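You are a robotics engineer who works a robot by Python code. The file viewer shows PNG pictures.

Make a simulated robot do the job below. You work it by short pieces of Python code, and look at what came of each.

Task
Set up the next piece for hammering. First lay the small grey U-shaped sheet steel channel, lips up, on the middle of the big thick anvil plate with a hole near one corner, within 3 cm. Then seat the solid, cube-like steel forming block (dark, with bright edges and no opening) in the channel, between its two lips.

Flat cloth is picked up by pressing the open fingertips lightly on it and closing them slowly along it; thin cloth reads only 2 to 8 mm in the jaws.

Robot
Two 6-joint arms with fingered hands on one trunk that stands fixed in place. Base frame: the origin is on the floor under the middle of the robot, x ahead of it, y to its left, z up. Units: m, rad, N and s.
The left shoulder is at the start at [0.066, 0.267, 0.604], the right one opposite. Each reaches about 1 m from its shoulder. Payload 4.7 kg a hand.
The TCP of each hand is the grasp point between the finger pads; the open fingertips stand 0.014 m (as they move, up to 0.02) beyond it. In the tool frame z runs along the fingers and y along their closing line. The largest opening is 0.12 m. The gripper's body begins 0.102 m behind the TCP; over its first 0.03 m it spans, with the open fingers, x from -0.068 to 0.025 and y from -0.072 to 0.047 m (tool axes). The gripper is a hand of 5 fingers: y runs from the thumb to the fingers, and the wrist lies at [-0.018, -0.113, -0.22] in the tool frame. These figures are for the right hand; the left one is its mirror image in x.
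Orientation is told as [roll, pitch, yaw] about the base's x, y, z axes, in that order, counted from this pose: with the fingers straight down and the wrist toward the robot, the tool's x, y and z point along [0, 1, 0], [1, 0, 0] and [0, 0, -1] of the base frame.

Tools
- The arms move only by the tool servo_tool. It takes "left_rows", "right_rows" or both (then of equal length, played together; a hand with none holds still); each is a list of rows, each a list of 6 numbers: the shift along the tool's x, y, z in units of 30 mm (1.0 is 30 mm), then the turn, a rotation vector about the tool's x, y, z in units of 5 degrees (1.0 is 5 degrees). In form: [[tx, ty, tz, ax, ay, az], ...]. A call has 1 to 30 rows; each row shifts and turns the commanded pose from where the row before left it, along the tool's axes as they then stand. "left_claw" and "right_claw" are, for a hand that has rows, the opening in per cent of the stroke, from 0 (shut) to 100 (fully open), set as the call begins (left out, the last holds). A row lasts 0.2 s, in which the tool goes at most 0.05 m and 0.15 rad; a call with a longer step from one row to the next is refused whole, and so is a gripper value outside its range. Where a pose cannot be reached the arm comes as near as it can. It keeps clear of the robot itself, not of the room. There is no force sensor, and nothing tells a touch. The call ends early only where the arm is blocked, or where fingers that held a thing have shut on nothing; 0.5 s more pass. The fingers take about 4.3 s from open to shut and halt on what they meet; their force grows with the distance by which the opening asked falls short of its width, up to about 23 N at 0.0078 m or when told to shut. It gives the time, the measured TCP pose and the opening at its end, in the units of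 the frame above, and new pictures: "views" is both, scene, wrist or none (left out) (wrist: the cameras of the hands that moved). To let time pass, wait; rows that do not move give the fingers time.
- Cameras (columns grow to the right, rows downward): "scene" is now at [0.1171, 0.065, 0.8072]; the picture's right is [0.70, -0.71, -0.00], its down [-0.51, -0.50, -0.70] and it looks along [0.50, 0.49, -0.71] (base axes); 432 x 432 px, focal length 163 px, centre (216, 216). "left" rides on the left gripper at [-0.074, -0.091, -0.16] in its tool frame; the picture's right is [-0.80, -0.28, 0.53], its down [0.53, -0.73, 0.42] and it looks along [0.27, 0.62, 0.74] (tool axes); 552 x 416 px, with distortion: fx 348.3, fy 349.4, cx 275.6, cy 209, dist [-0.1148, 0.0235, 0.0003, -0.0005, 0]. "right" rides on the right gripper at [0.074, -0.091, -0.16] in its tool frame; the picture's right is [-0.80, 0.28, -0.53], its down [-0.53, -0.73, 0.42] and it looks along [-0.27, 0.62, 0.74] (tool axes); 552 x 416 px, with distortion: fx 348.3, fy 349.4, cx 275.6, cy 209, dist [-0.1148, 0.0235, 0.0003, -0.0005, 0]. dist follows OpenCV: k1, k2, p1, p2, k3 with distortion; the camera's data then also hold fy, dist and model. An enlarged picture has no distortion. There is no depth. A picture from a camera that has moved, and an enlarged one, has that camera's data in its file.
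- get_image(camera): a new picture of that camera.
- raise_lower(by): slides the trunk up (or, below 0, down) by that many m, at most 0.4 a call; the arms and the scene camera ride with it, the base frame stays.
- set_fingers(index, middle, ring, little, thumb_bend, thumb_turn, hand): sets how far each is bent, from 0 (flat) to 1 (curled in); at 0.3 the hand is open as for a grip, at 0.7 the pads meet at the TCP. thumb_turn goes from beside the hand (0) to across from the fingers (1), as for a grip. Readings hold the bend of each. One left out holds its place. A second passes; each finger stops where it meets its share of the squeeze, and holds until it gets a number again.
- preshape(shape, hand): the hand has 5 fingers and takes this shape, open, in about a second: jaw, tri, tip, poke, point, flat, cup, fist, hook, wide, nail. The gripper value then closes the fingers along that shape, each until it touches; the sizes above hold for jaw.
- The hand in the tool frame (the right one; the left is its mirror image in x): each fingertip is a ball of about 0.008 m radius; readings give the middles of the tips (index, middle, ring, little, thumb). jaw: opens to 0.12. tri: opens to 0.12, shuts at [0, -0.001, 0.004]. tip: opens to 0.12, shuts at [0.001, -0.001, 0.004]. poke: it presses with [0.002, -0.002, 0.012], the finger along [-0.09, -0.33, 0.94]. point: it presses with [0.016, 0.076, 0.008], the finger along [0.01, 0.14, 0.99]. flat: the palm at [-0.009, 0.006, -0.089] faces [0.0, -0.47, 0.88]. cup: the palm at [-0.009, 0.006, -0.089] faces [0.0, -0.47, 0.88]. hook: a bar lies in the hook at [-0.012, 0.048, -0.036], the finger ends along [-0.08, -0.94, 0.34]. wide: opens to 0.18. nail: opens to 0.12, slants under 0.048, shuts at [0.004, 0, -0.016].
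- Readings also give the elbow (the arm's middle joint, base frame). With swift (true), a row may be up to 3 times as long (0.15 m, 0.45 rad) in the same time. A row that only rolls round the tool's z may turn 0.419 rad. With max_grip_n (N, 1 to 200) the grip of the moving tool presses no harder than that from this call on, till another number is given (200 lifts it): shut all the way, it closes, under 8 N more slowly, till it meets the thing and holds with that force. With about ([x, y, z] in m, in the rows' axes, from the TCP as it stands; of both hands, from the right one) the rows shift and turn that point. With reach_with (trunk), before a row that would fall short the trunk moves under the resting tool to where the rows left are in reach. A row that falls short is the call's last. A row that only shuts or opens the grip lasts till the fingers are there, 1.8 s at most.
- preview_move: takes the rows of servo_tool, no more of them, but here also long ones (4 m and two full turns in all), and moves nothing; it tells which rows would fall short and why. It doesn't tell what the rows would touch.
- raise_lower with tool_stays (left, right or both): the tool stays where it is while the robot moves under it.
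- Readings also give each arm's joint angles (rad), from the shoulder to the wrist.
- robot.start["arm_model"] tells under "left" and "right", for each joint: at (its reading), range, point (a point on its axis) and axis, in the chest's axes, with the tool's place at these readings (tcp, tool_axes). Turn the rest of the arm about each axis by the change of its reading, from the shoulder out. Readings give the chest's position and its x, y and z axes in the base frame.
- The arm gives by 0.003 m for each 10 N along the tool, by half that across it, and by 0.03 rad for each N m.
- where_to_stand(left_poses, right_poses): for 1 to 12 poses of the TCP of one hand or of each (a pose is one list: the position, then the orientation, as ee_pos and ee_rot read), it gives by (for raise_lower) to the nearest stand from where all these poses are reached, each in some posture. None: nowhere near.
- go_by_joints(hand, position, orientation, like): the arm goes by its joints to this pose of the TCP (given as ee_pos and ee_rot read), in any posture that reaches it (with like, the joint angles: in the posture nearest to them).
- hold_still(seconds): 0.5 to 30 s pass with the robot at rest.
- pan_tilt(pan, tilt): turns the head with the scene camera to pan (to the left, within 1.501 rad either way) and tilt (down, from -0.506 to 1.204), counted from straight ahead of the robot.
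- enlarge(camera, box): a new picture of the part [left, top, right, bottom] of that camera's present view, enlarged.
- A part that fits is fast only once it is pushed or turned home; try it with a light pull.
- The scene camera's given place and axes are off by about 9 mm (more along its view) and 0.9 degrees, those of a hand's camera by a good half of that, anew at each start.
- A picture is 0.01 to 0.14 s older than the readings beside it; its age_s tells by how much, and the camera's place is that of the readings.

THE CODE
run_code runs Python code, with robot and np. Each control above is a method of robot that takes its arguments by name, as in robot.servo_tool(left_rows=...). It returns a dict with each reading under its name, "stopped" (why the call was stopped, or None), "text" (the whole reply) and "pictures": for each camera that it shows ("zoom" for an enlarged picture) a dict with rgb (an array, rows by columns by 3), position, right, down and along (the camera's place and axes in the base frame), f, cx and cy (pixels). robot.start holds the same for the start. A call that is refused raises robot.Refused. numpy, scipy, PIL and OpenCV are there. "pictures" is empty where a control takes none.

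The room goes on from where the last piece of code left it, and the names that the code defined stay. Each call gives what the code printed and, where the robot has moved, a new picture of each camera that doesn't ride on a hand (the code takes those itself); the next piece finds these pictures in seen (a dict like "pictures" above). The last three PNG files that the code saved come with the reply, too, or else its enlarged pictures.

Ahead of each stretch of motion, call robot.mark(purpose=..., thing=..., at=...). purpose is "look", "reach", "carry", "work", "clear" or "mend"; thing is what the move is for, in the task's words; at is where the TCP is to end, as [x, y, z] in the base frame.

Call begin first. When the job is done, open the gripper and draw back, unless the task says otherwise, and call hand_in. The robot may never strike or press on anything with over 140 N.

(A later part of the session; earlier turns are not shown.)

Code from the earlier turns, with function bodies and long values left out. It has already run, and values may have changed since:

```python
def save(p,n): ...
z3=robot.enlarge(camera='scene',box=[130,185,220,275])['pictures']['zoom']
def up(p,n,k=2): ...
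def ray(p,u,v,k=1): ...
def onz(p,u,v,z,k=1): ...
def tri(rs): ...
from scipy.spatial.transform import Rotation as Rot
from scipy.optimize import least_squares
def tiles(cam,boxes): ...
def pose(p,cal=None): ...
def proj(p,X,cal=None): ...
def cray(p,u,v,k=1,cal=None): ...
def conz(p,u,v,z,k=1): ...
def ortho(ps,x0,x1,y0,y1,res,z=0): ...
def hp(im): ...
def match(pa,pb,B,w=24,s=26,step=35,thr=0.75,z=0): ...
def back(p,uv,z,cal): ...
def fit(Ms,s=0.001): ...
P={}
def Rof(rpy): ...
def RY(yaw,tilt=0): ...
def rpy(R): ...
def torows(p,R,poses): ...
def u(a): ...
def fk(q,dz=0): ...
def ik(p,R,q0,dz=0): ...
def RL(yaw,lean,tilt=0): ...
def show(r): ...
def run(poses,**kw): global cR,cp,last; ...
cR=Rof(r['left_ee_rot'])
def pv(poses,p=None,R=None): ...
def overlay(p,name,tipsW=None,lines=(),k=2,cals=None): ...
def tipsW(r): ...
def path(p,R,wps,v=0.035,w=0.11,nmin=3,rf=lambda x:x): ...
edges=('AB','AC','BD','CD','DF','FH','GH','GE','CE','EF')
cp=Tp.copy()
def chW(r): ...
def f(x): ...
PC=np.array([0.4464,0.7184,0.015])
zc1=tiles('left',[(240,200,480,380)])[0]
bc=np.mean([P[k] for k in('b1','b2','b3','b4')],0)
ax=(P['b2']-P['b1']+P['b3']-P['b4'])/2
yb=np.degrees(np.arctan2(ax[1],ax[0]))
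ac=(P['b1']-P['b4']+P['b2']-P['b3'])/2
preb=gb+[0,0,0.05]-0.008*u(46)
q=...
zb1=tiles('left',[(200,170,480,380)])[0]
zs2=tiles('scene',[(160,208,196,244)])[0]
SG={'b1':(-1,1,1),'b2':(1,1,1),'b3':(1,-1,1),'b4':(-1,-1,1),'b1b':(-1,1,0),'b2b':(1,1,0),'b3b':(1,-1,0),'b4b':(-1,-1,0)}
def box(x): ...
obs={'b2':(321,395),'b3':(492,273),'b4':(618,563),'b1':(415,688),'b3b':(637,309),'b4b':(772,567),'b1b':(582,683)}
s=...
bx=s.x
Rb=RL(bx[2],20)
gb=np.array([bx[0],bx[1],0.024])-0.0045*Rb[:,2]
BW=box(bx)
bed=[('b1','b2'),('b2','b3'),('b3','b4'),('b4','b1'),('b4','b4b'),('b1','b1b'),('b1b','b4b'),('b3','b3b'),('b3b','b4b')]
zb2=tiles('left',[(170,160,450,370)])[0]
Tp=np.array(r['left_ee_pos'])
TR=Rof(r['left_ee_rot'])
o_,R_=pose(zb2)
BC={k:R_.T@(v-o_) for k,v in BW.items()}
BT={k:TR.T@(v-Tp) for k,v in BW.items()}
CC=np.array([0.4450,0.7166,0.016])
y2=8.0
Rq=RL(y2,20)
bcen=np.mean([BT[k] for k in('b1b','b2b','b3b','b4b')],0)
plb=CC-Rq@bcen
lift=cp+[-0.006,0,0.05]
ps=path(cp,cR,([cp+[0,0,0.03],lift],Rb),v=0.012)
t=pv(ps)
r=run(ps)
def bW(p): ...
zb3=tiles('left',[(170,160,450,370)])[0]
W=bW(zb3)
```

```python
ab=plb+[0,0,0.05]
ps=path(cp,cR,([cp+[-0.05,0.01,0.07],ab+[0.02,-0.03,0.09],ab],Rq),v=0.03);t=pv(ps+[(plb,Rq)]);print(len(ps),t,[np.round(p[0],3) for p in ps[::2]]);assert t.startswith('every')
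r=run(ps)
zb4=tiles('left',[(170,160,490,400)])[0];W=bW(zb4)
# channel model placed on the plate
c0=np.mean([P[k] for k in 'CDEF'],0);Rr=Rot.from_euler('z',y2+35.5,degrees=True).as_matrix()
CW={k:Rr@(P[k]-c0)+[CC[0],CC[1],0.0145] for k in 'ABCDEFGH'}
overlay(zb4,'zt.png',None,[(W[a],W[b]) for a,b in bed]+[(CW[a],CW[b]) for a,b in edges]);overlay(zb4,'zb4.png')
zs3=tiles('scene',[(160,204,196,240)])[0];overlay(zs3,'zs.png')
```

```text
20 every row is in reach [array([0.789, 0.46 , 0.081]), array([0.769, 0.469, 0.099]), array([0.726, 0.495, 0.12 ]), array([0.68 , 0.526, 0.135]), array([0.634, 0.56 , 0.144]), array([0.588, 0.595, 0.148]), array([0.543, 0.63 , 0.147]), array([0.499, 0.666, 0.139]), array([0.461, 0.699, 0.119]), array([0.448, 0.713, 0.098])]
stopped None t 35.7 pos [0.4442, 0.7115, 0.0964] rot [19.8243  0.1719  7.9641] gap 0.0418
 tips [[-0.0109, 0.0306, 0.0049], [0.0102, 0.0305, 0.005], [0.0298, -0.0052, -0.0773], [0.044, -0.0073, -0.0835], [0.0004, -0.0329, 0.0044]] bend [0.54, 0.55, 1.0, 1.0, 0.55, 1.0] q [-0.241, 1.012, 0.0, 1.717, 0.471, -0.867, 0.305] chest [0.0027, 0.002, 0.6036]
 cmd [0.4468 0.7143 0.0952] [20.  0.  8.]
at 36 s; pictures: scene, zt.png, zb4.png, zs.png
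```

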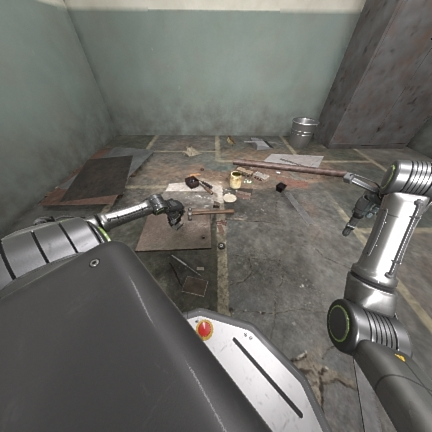

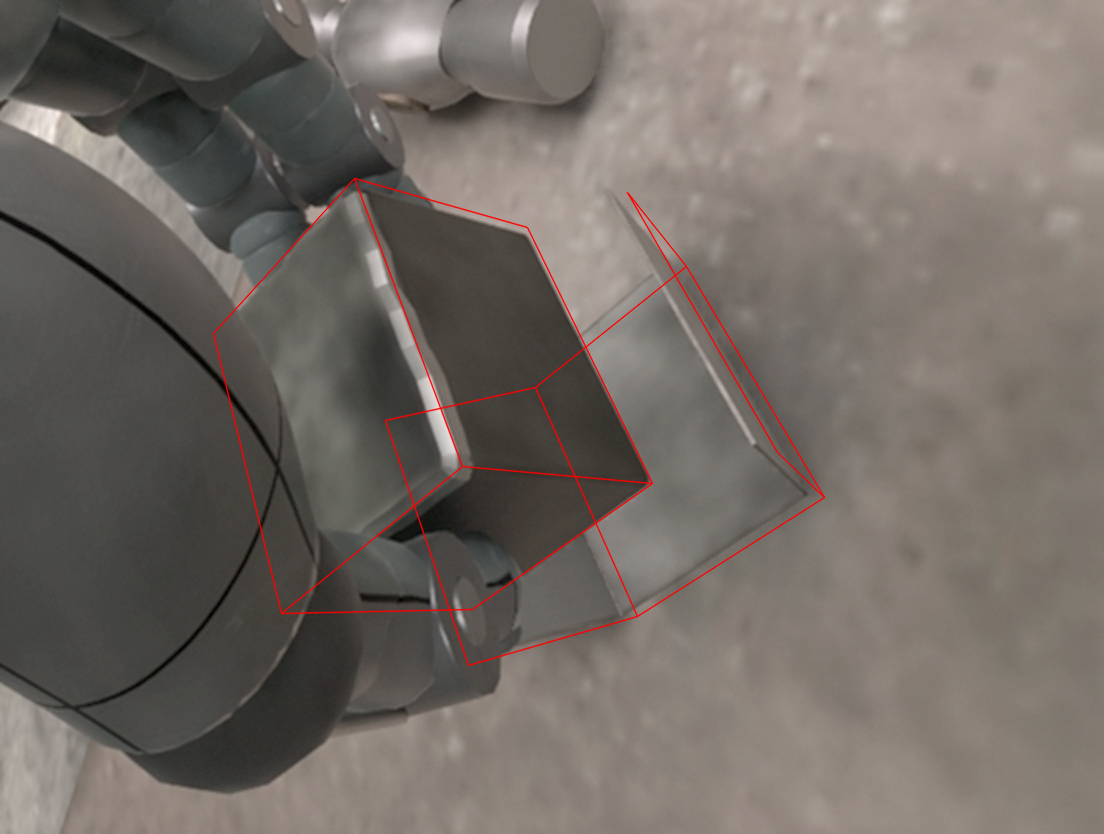

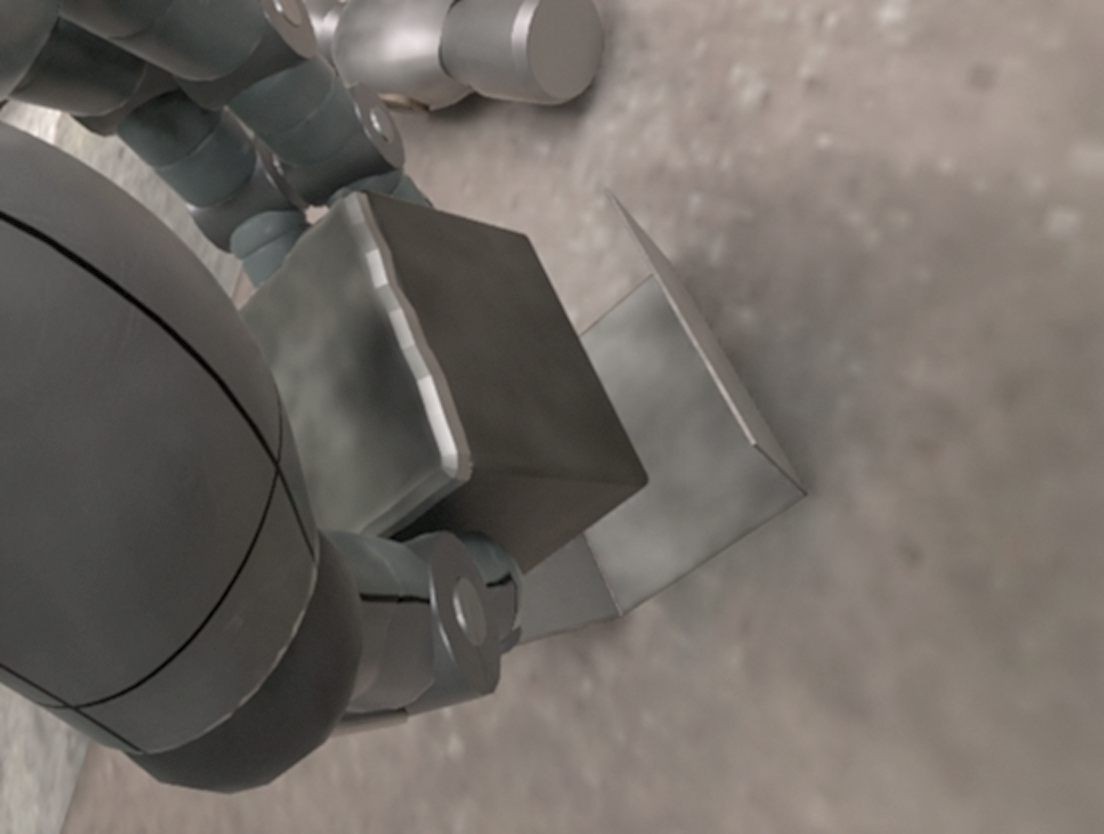

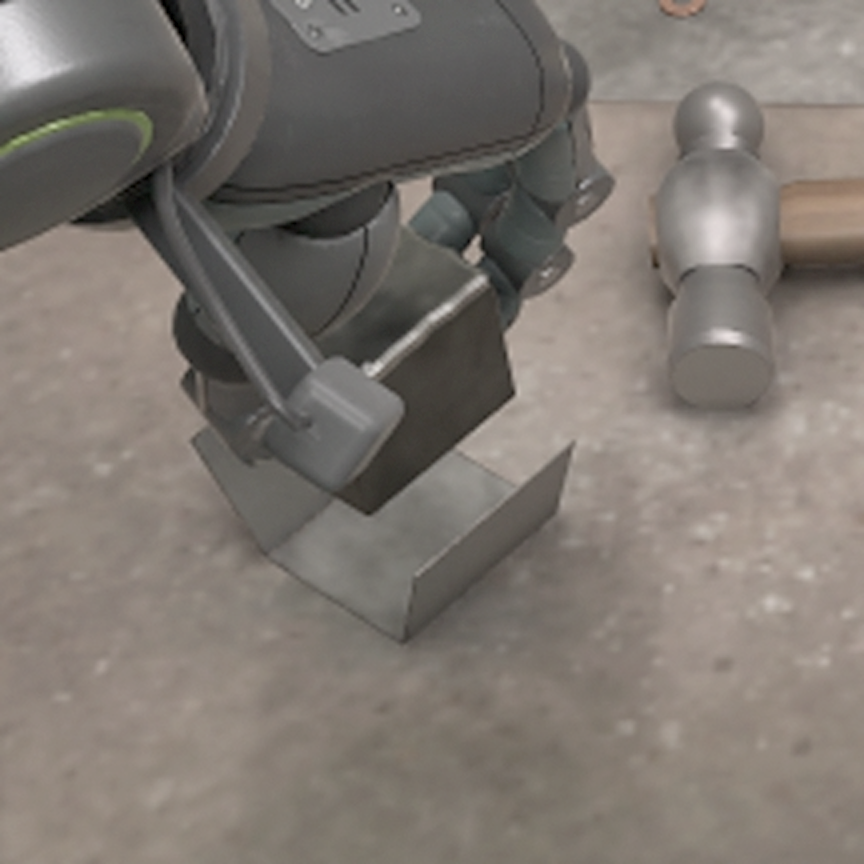

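```python
oh={'G':(609,188),'H':(753,443),'F':(806,493),'D':(622,615),'b3':(364,192),'b3b':(528,235),'b4b':(650,482),'b4':(470,472)}
os_={'B':(191,440),'D':(268,556),'F':(404,642),'H':(414,575),'G':(574,441),'E':(558,512),'b4b':(369,515),'b3b':(516,394),'b3':(490,277)}
Rc=Rot.from_euler('z',y2,degrees=True).as_matrix()
for k in oh:
    if k in os_:
        x,e=tri([cray(zb4,*oh[k],2),cray(zs3,*os_[k],2)]);print(k,x,(x-CC)@Rc,round(e[0],4))
def chan(x): return {k:Rot.from_euler('z',x[2]+35.5,degrees=True).as_matrix()@(P[k]-c0)+[x[0],x[1],x[3]] for k in 'ABCDEFGH'}
for p_,o in ((zb4,oh),(zs3,os_)):
    s=least_squares(lambda x:np.r_[np.concatenate([proj(p_,chan(x)[k])*2+.5-v for k,v in o.items() if k in CW]),(x[3]-0.015)/0.0005],[.445,.717,8,0.015]);print('chan',s.x,np.round(s.fun,1))
    bm=np.mean(list(W.values()),0)
    fb=lambda x:{k:Rot.from_rotvec(x[3:]).as_matrix()@(v-bm)+bm+x[:3] for k,v in W.items()}
    sb=least_squares(lambda x:np.r_[np.concatenate([(proj(p_,fb(x)[k])*2+.5-v)/3 for k,v in o.items() if k in W]),x[:3]/[0.003,0.003,0.001],x[3:]/0.04],np.zeros(6));Wb=fb(sb.x)
    print('block',sb.x[:3],np.degrees(sb.x[3:]),np.round(sb.fun,1),'bottom',np.mean([Wb[k] for k in('b1b','b2b','b3b','b4b')],0))
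print({k:(v-CC)@Rc for k,v in W.items()})
```

```text
G [0.4791 0.6848 0.0528] [ 0.0294 -0.0362  0.0368] 0.0
H [0.4243 0.6777 0.052 ] [-0.0259 -0.0356  0.036 ] 0.0002
F [0.4225 0.6896 0.0175] [-0.026  -0.0236  0.0015] 0.0003
D [0.4145 0.7369 0.0194] [-0.0273  0.0244  0.0034] 0.0003
b3 [0.4728 0.6979 0.1065] [ 0.0249 -0.0224  0.0905] 0.0005
b3b [0.4719 0.696  0.0674] [ 0.0238 -0.0242  0.0514] 0.0
b4b [0.4212 0.6881 0.0684] [-0.0275 -0.025   0.0524] 0.0001
chan [0.4466 0.7193 8.7045 0.0158] [-1.7  1.7  2.3  1.5 -0.9 -1.5  0.5 -2.   1.7]
block [-0.0002  0.0016 -0.002 ] [ 0.9315 -0.386   0.4083] [-1.6 -1.8 -0.4 -0.2  0.9  1.7  0.3 -0.  -0.1  0.5 -2.   0.4 -0.2  0.2] bottom [0.4439 0.7155 0.0662]
chan [0.4474 0.7197 8.248  0.0151] [ 0.2 -1.4  0.7 -0.2  0.1  1.2  1.3  0.1  0.5  0.1 -2.8  0.2  0.1]
block [-0.0012  0.0002 -0.0002] [-0.0471 -0.2124  0.8948] [-1.   1.3  0.4 -0.5  0.7 -1.  -0.4  0.1 -0.2 -0.  -0.1  0.4] bottom [0.4429 0.7137 0.068 ]
{'b1': array([-0.0275,  0.0196,  0.0943]), 'b2': array([0.025 , 0.0193, 0.0942]), 'b3': array([ 0.0248, -0.0252,  0.0942]), 'b4': array([-0.0277, -0.025 ,  0.0944]), 'b1b': array([-0.0276,  0.0195,  0.0522]), 'b2b': array([0.0249, 0.0192, 0.0521]), 'b3b': array([ 0.0247, -0.0253,  0.0522]), 'b4b': array([-0.0278, -0.025 ,  0.0523])}
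at 36 s; pictures: none, as the robot has not moved
```

```python
plb=cp+[0.003,0.004,-0.051]
robot.mark(purpose='carry',thing='steel forming block',at=[float(x) for x in plb])
ps=path(cp,cR,([plb+[0,0,0.04],plb+[0,0,0.010]],Rq),v=0.012);t=pv(ps);assert t.startswith('every')
o_,R_=pose(zb4);BC={k:R_.T@(v+[-0.0005,0.0007,-0.0008]-o_) for k,v in W.items()}
r=run(ps)
CW=chan([0.4468,0.7192,8.5,0.0156])
zb5=tiles('left',[(170,160,490,400)])[0];W=bW(zb5)
overlay(zb5,'zt.png',None,[(W[a],W[b]) for a,b in bed]+[(CW[a],CW[b]) for a,b in edges]);overlay(zb5,'zb4.png')
zs4=tiles('scene',[(163,212,191,240)])[0];overlay(zs4,'zs.png')
print(np.mean([W[k] for k in('b1b','b2b','b3b','b4b')],0))
```

```text
stopped None t 37.1 pos [0.4486, 0.7179, 0.0544] rot [19.9962  0.0573  8.0787] gap 0.0427
 tips [[-0.0099, 0.031, 0.0055], [0.0102, 0.0305, 0.005], [0.0298, -0.0052, -0.0773], [0.044, -0.0073, -0.0835], [0.0004, -0.0329, 0.0044]] bend [0.54, 0.55, 1.0, 1.0, 0.55, 1.0] q [-0.204, 0.922, 0.0, 1.604, 0.436, -0.805, 0.222] chest [0.0027, 0.002, 0.6036]
 cmd [0.4498 0.7183 0.0542] [20.  0.  8.]
[0.4474 0.7209 0.0258]
at 37 s; pictures: scene, zt.png, zb4.png, zs.png
```

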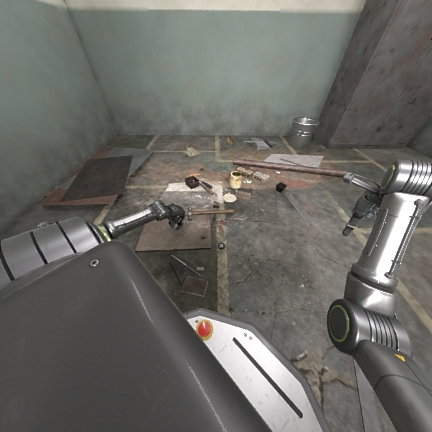

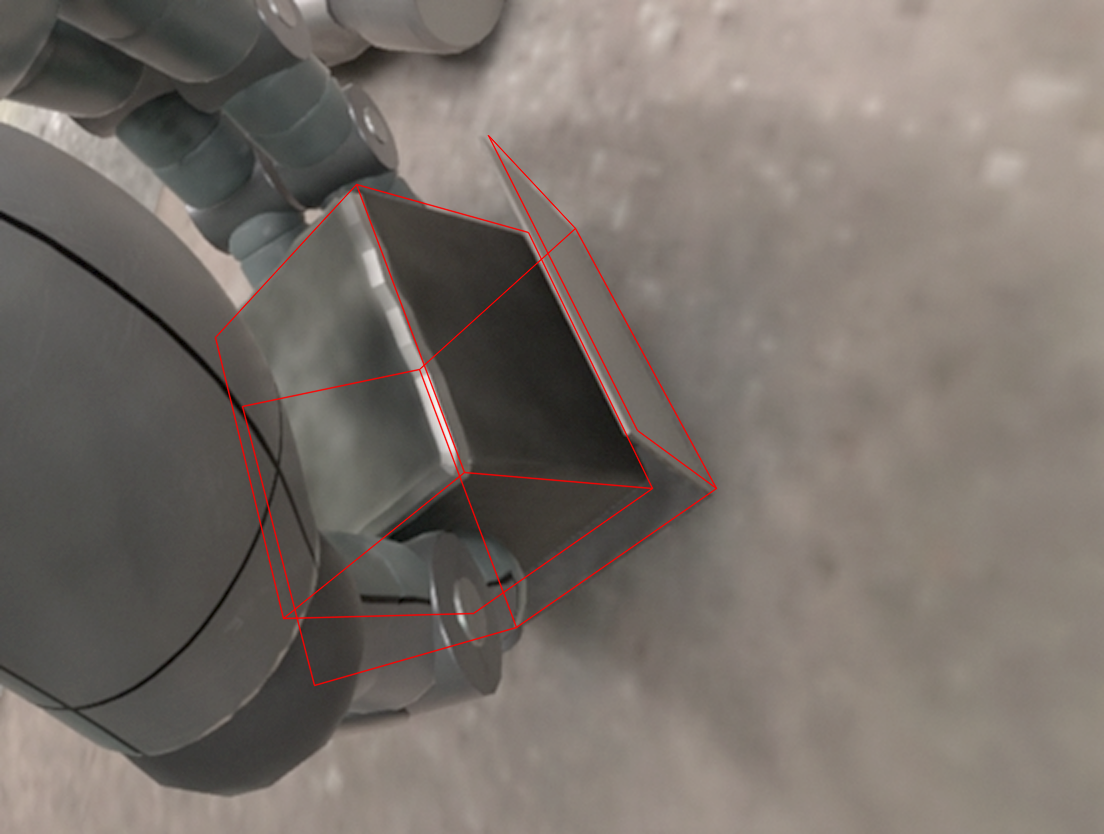

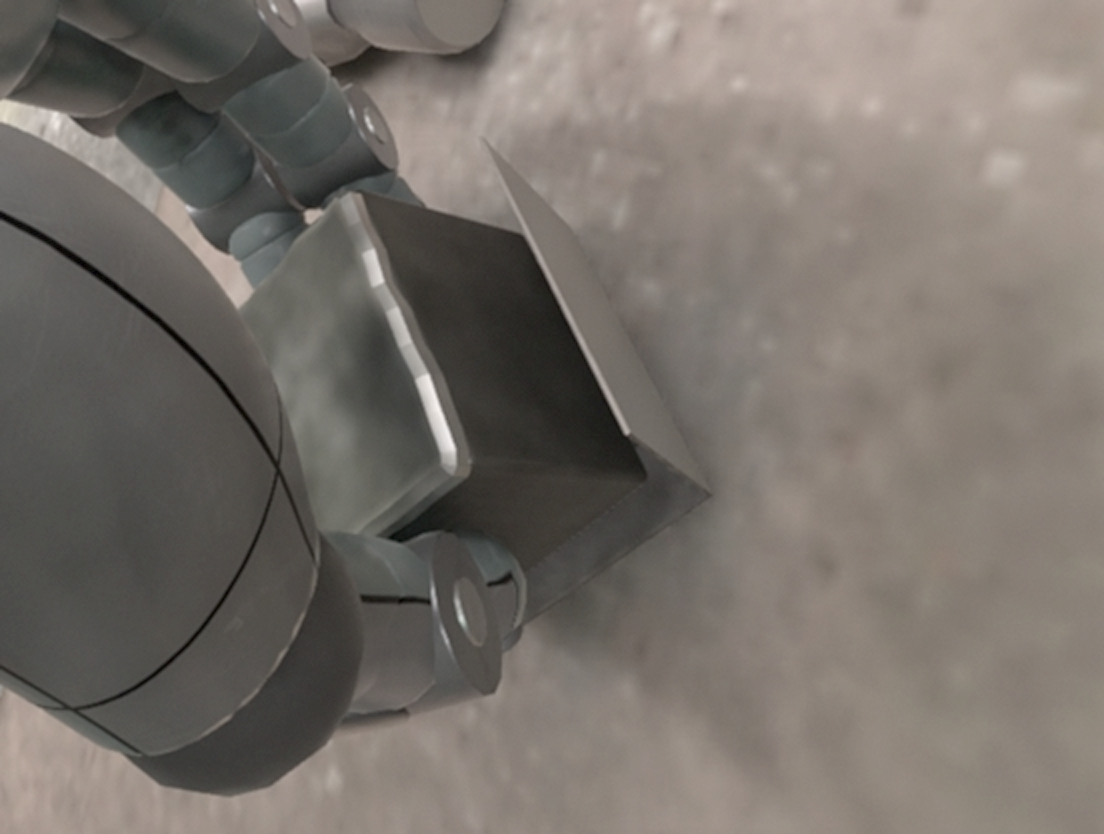

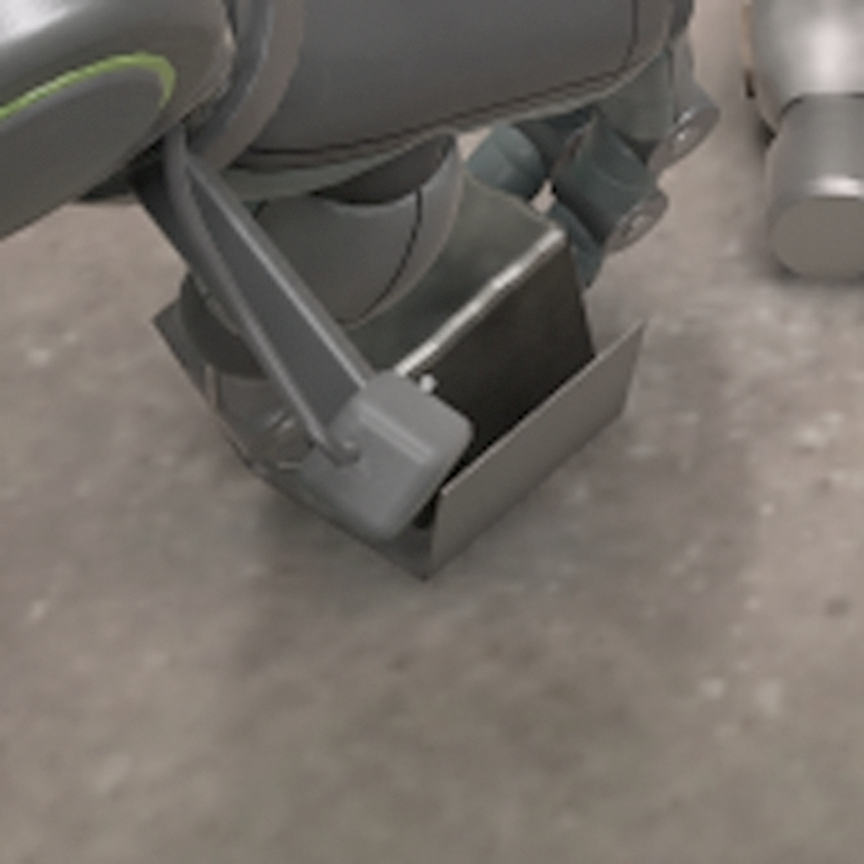

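```python
plb=cp+[-0.0004,-0.0008,-0.0115]
robot.mark(purpose='carry',thing='steel forming block',at=[float(x) for x in plb])
r=run(path(cp,cR,([plb],Rq),v=0.005))
zb6=tiles('left',[(170,160,490,400)])[0];W=bW(zb6)
overlay(zb6,'zt.png',None,[(W[a],W[b]) for a,b in bed]+[(CW[a],CW[b]) for a,b in edges]);overlay(zb6,'zb4.png')
zs4=tiles('scene',[(163,212,191,240)])[0];overlay(zs4,'zs.png')
print(np.mean([W[k] for k in('b1b','b2b','b3b','b4b')],0))
```

```text
stopped None t 38.0 pos [0.4495, 0.7156, 0.0448] rot [20.1108 -0.0573  8.0787] gap 0.043
 tips [[-0.0099, 0.031, 0.0055], [0.0102, 0.0305, 0.005], [0.0298, -0.0052, -0.0773], [0.044, -0.0073, -0.0835], [-0.0002, -0.0332, 0.0036]] bend [0.55, 0.55, 1.0, 1.0, 0.55, 1.0] q [-0.197, 0.901, 0.0, 1.585, 0.424, -0.792, 0.208] chest [0.0025, 0.0016, 0.6038]
 cmd [0.4494 0.7175 0.0427] [20.  0.  8.]
[0.4458 0.7186 0.0165]
at 38 s; pictures: scene, zt.png, zb4.png, zs.png
```

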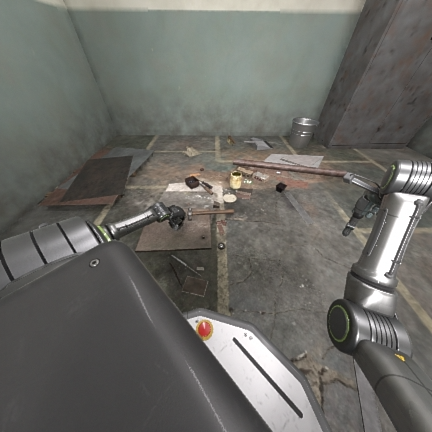

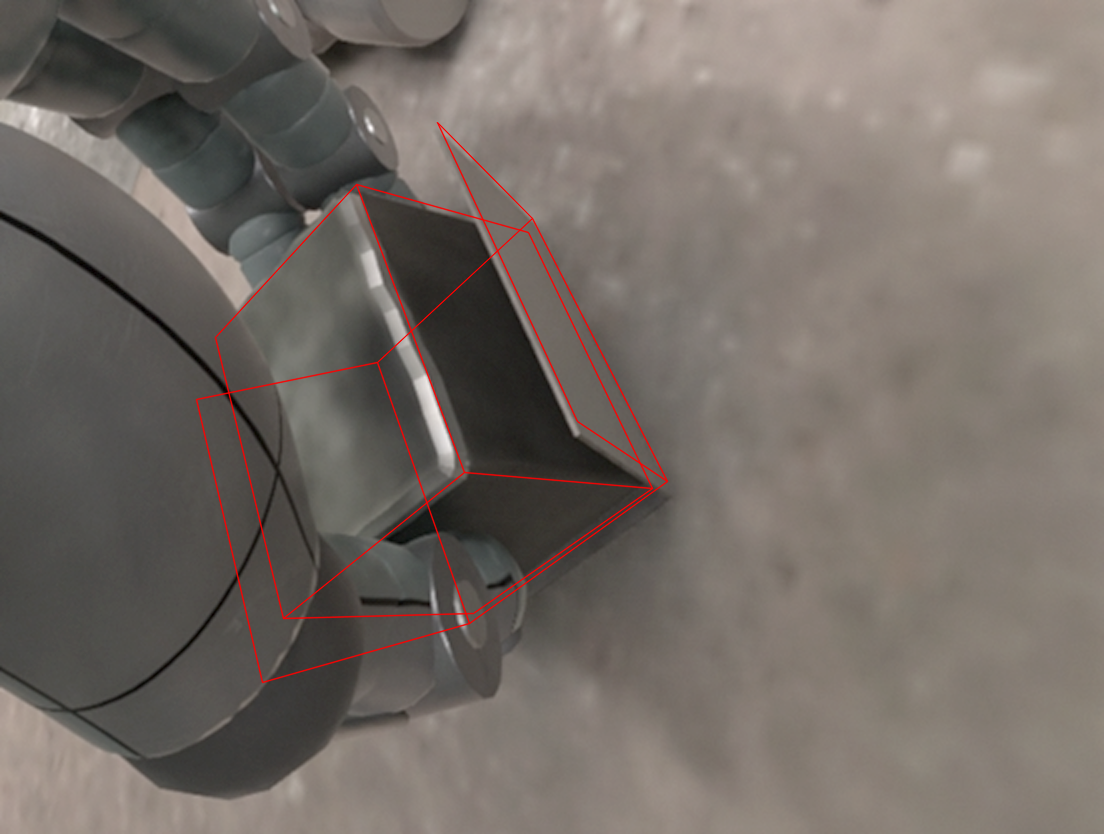

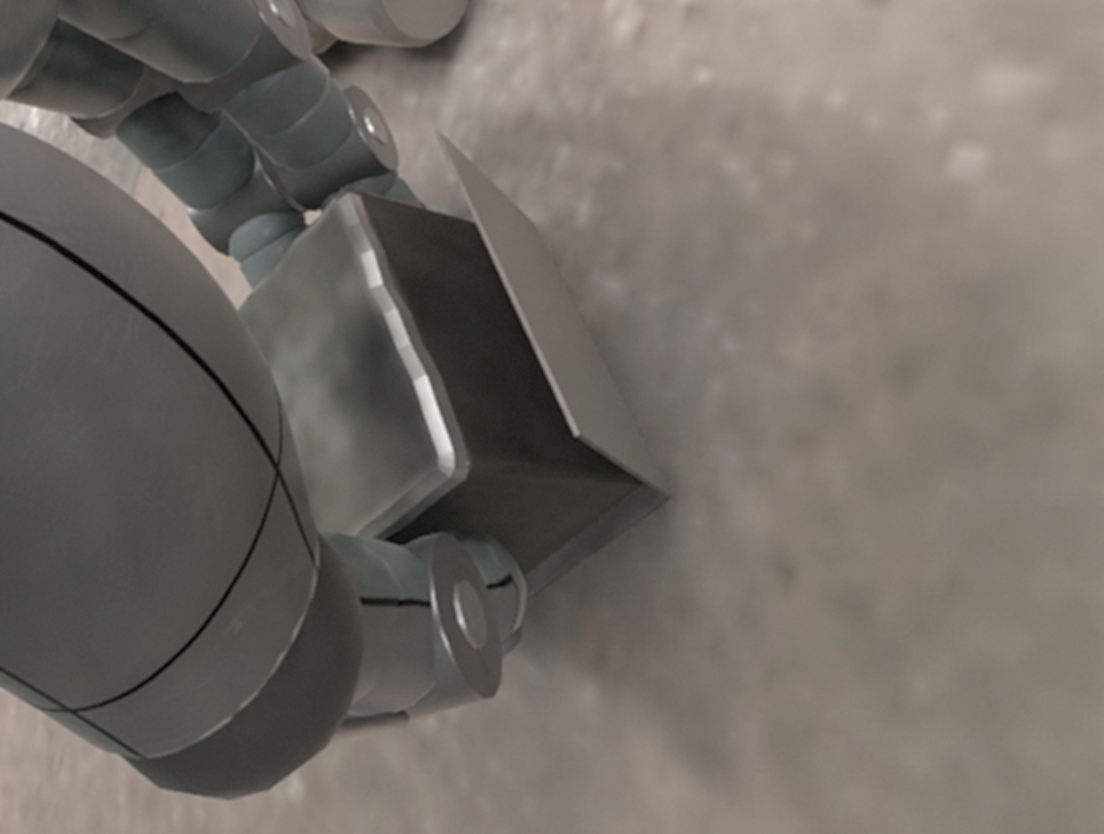

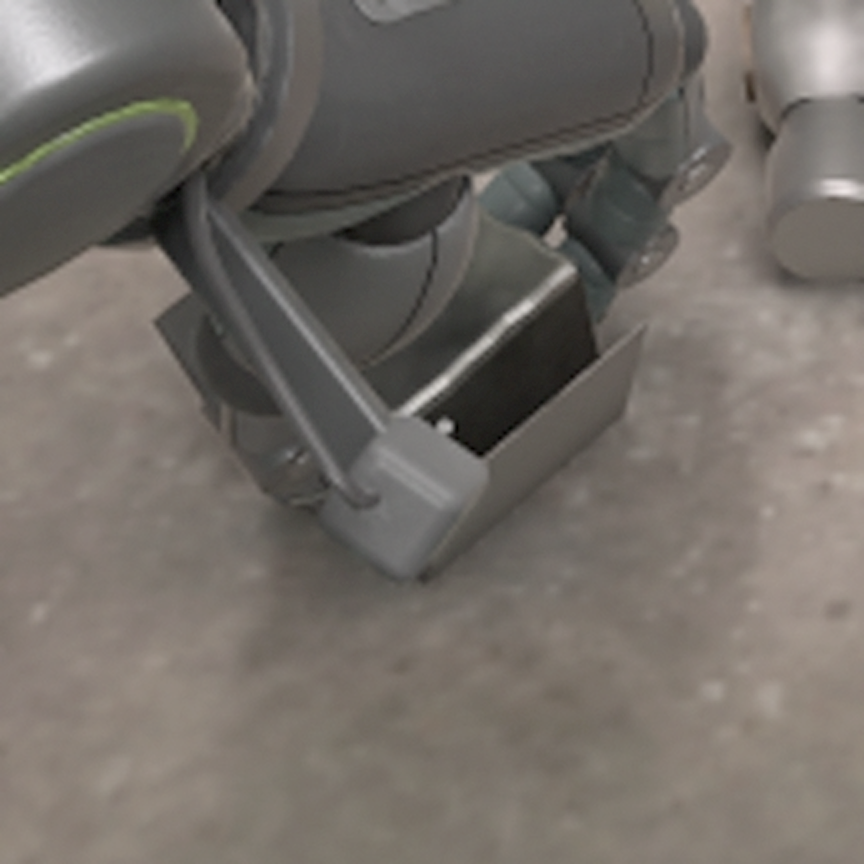

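```python
out=cp+[-0.02,0,0.17]
ps=path(cp,cR,([cp+[0,0,0.1],out],Rq),v=0.03);t=pv(ps);print(t);assert t.startswith('every')
robot.mark(purpose='clear',thing='steel forming block',at=[float(x) for x in out])
r=run([(cp,cR)],left_claw=63)
assert r['left_finger_gap']>0.068
r=run(ps)
zf=tiles('scene',[(163,212,191,240)])[0];overlay(zf,'zf.png')
zg=tiles('scene',[(120,160,280,320)])[0];overlay(zg,'zg.png')
Lf=robot.get_image(camera='left')['pictures']['left'];Lf['cam']='left';c=proj(Lf,PC+[0,0,0.02]);print(c)
zh=tiles('left',[(int(c[0]-70),int(c[1]-53),int(c[0]+70),int(c[1]+53))])[0];overlay(zh,'zh.png')
```

```text
every row is in reach
stopped None t 39.7 pos [0.449, 0.7171, 0.0423] rot [20.1108 -0.0573  8.0787] gap 0.0748
 tips [[-0.0103, 0.0454, 0.0052], [0.0096, 0.046, 0.0053], [0.0298, -0.0074, -0.0662], [0.0435, -0.0107, -0.0745], [-0.0005, -0.0469, 0.0024]] bend [0.45, 0.45, 0.95, 0.97, 0.45, 1.0] q [-0.197, 0.895, 0.0, 1.578, 0.422, -0.789, 0.204] chest [0.0024, 0.0015, 0.6036]
 cmd [0.4494 0.7175 0.0427] [20.  0.  8.]
stopped None t 41.8 pos [0.4285, 0.7186, 0.2148] rot [20.1108 -0.1146  8.0787] gap 0.0749
 tips [[-0.0103, 0.0454, 0.0052], [0.0096, 0.046, 0.0053], [0.0294, -0.0086, -0.0647], [0.0431, -0.0107, -0.0739], [-0.0005, -0.0469, 0.0024]] bend [0.45, 0.45, 0.95, 0.97, 0.45, 1.0] q [-0.4, 1.403, 0.0, 1.923, 0.604, -0.845, 0.627] chest [0.0023, 0.0016, 0.6036]
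 cmd [0.4294 0.7175 0.2127] [20.  0.  8.]
[430.7859 276.9689]
at 42 s; pictures: scene, zf.png, zg.png, zh.png
```

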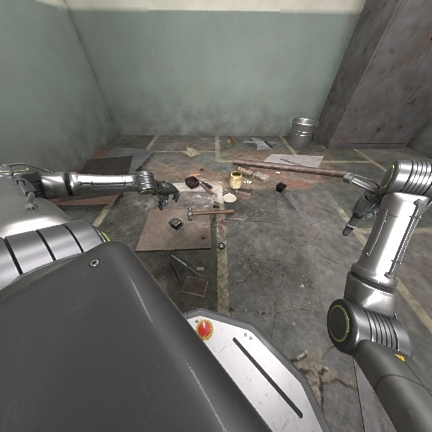

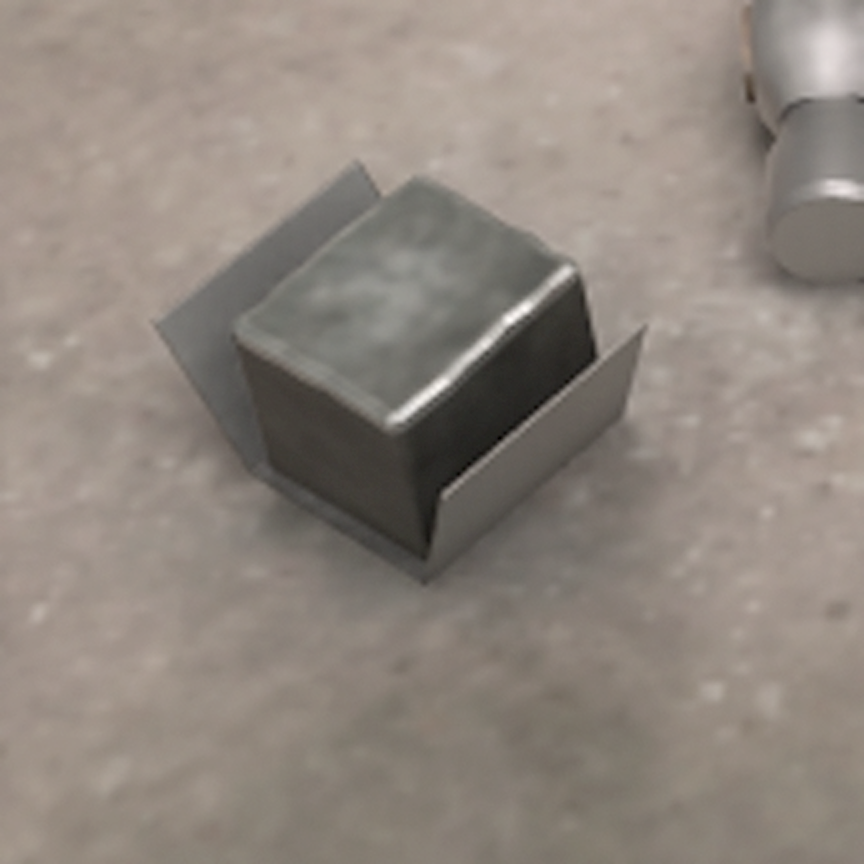

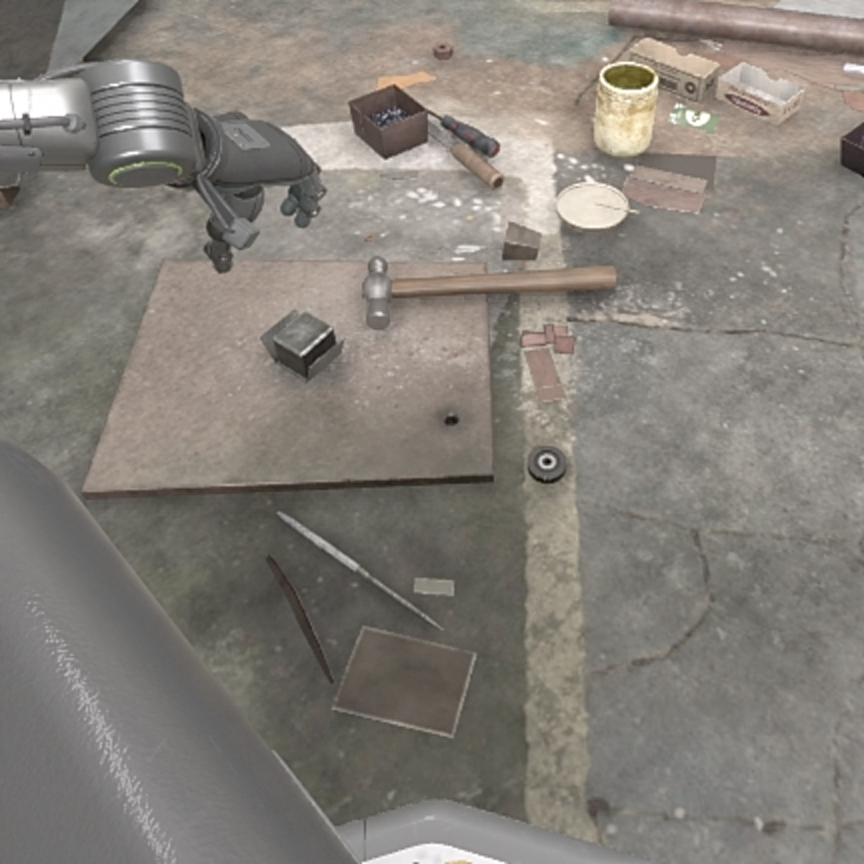

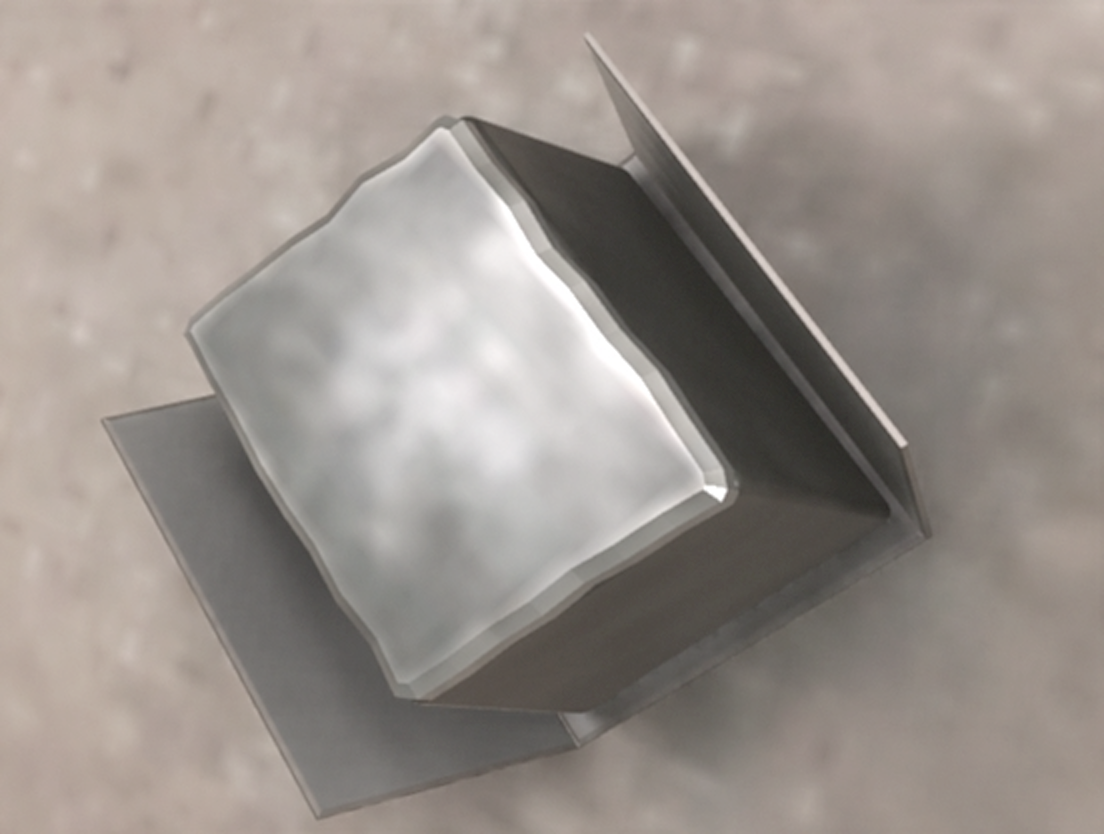

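```python
pc=np.mean([conz(zg,*q,0.015,2) for q in [(163,261),(486,264),(493,475),(82,493)]],0)
cc=(conz(zf,252,472,0.015,2)+conz(zf,624,417,0.015,2))/2
print(pc,cc,np.linalg.norm(pc-cc))
for a,b in (((400,697),(235,330)),((187,332),(418,177)),((460,117),(577,265)),((733,495),(393,430))):print(tri([cray(zh,*a,2),cray(zf,*b,2)]))
print('hammer',conz(zg,378,320,0.032,2),conz(z3,577,330,0.032,2))
```

```text
[0.4454 0.718  0.015 ] [0.447  0.7194 0.015 ] 0.002077044361690246
(array([0.4187, 0.7384, 0.0563]), [np.float64(0.0011656363346990543), np.float64(0.0011656363346991233)])
(array([0.4684, 0.7458, 0.0573]), [np.float64(0.00106029241848159), np.float64(0.0010602924184815465)])
(array([0.4745, 0.701 , 0.0598]), [np.float64(0.0012806198964156884), np.float64(0.0012806198964157055)])
(array([0.4242, 0.6935, 0.0575]), [np.float64(0.0012267933234302887), np.float64(0.0012267933234302298)])
hammer [0.5337 0.6976 0.032 ] [0.5337 0.6957 0.032 ]
at 42 s; pictures: none, as the robot has not moved
```

Request:
hand_in()

```text
Handed in.
```

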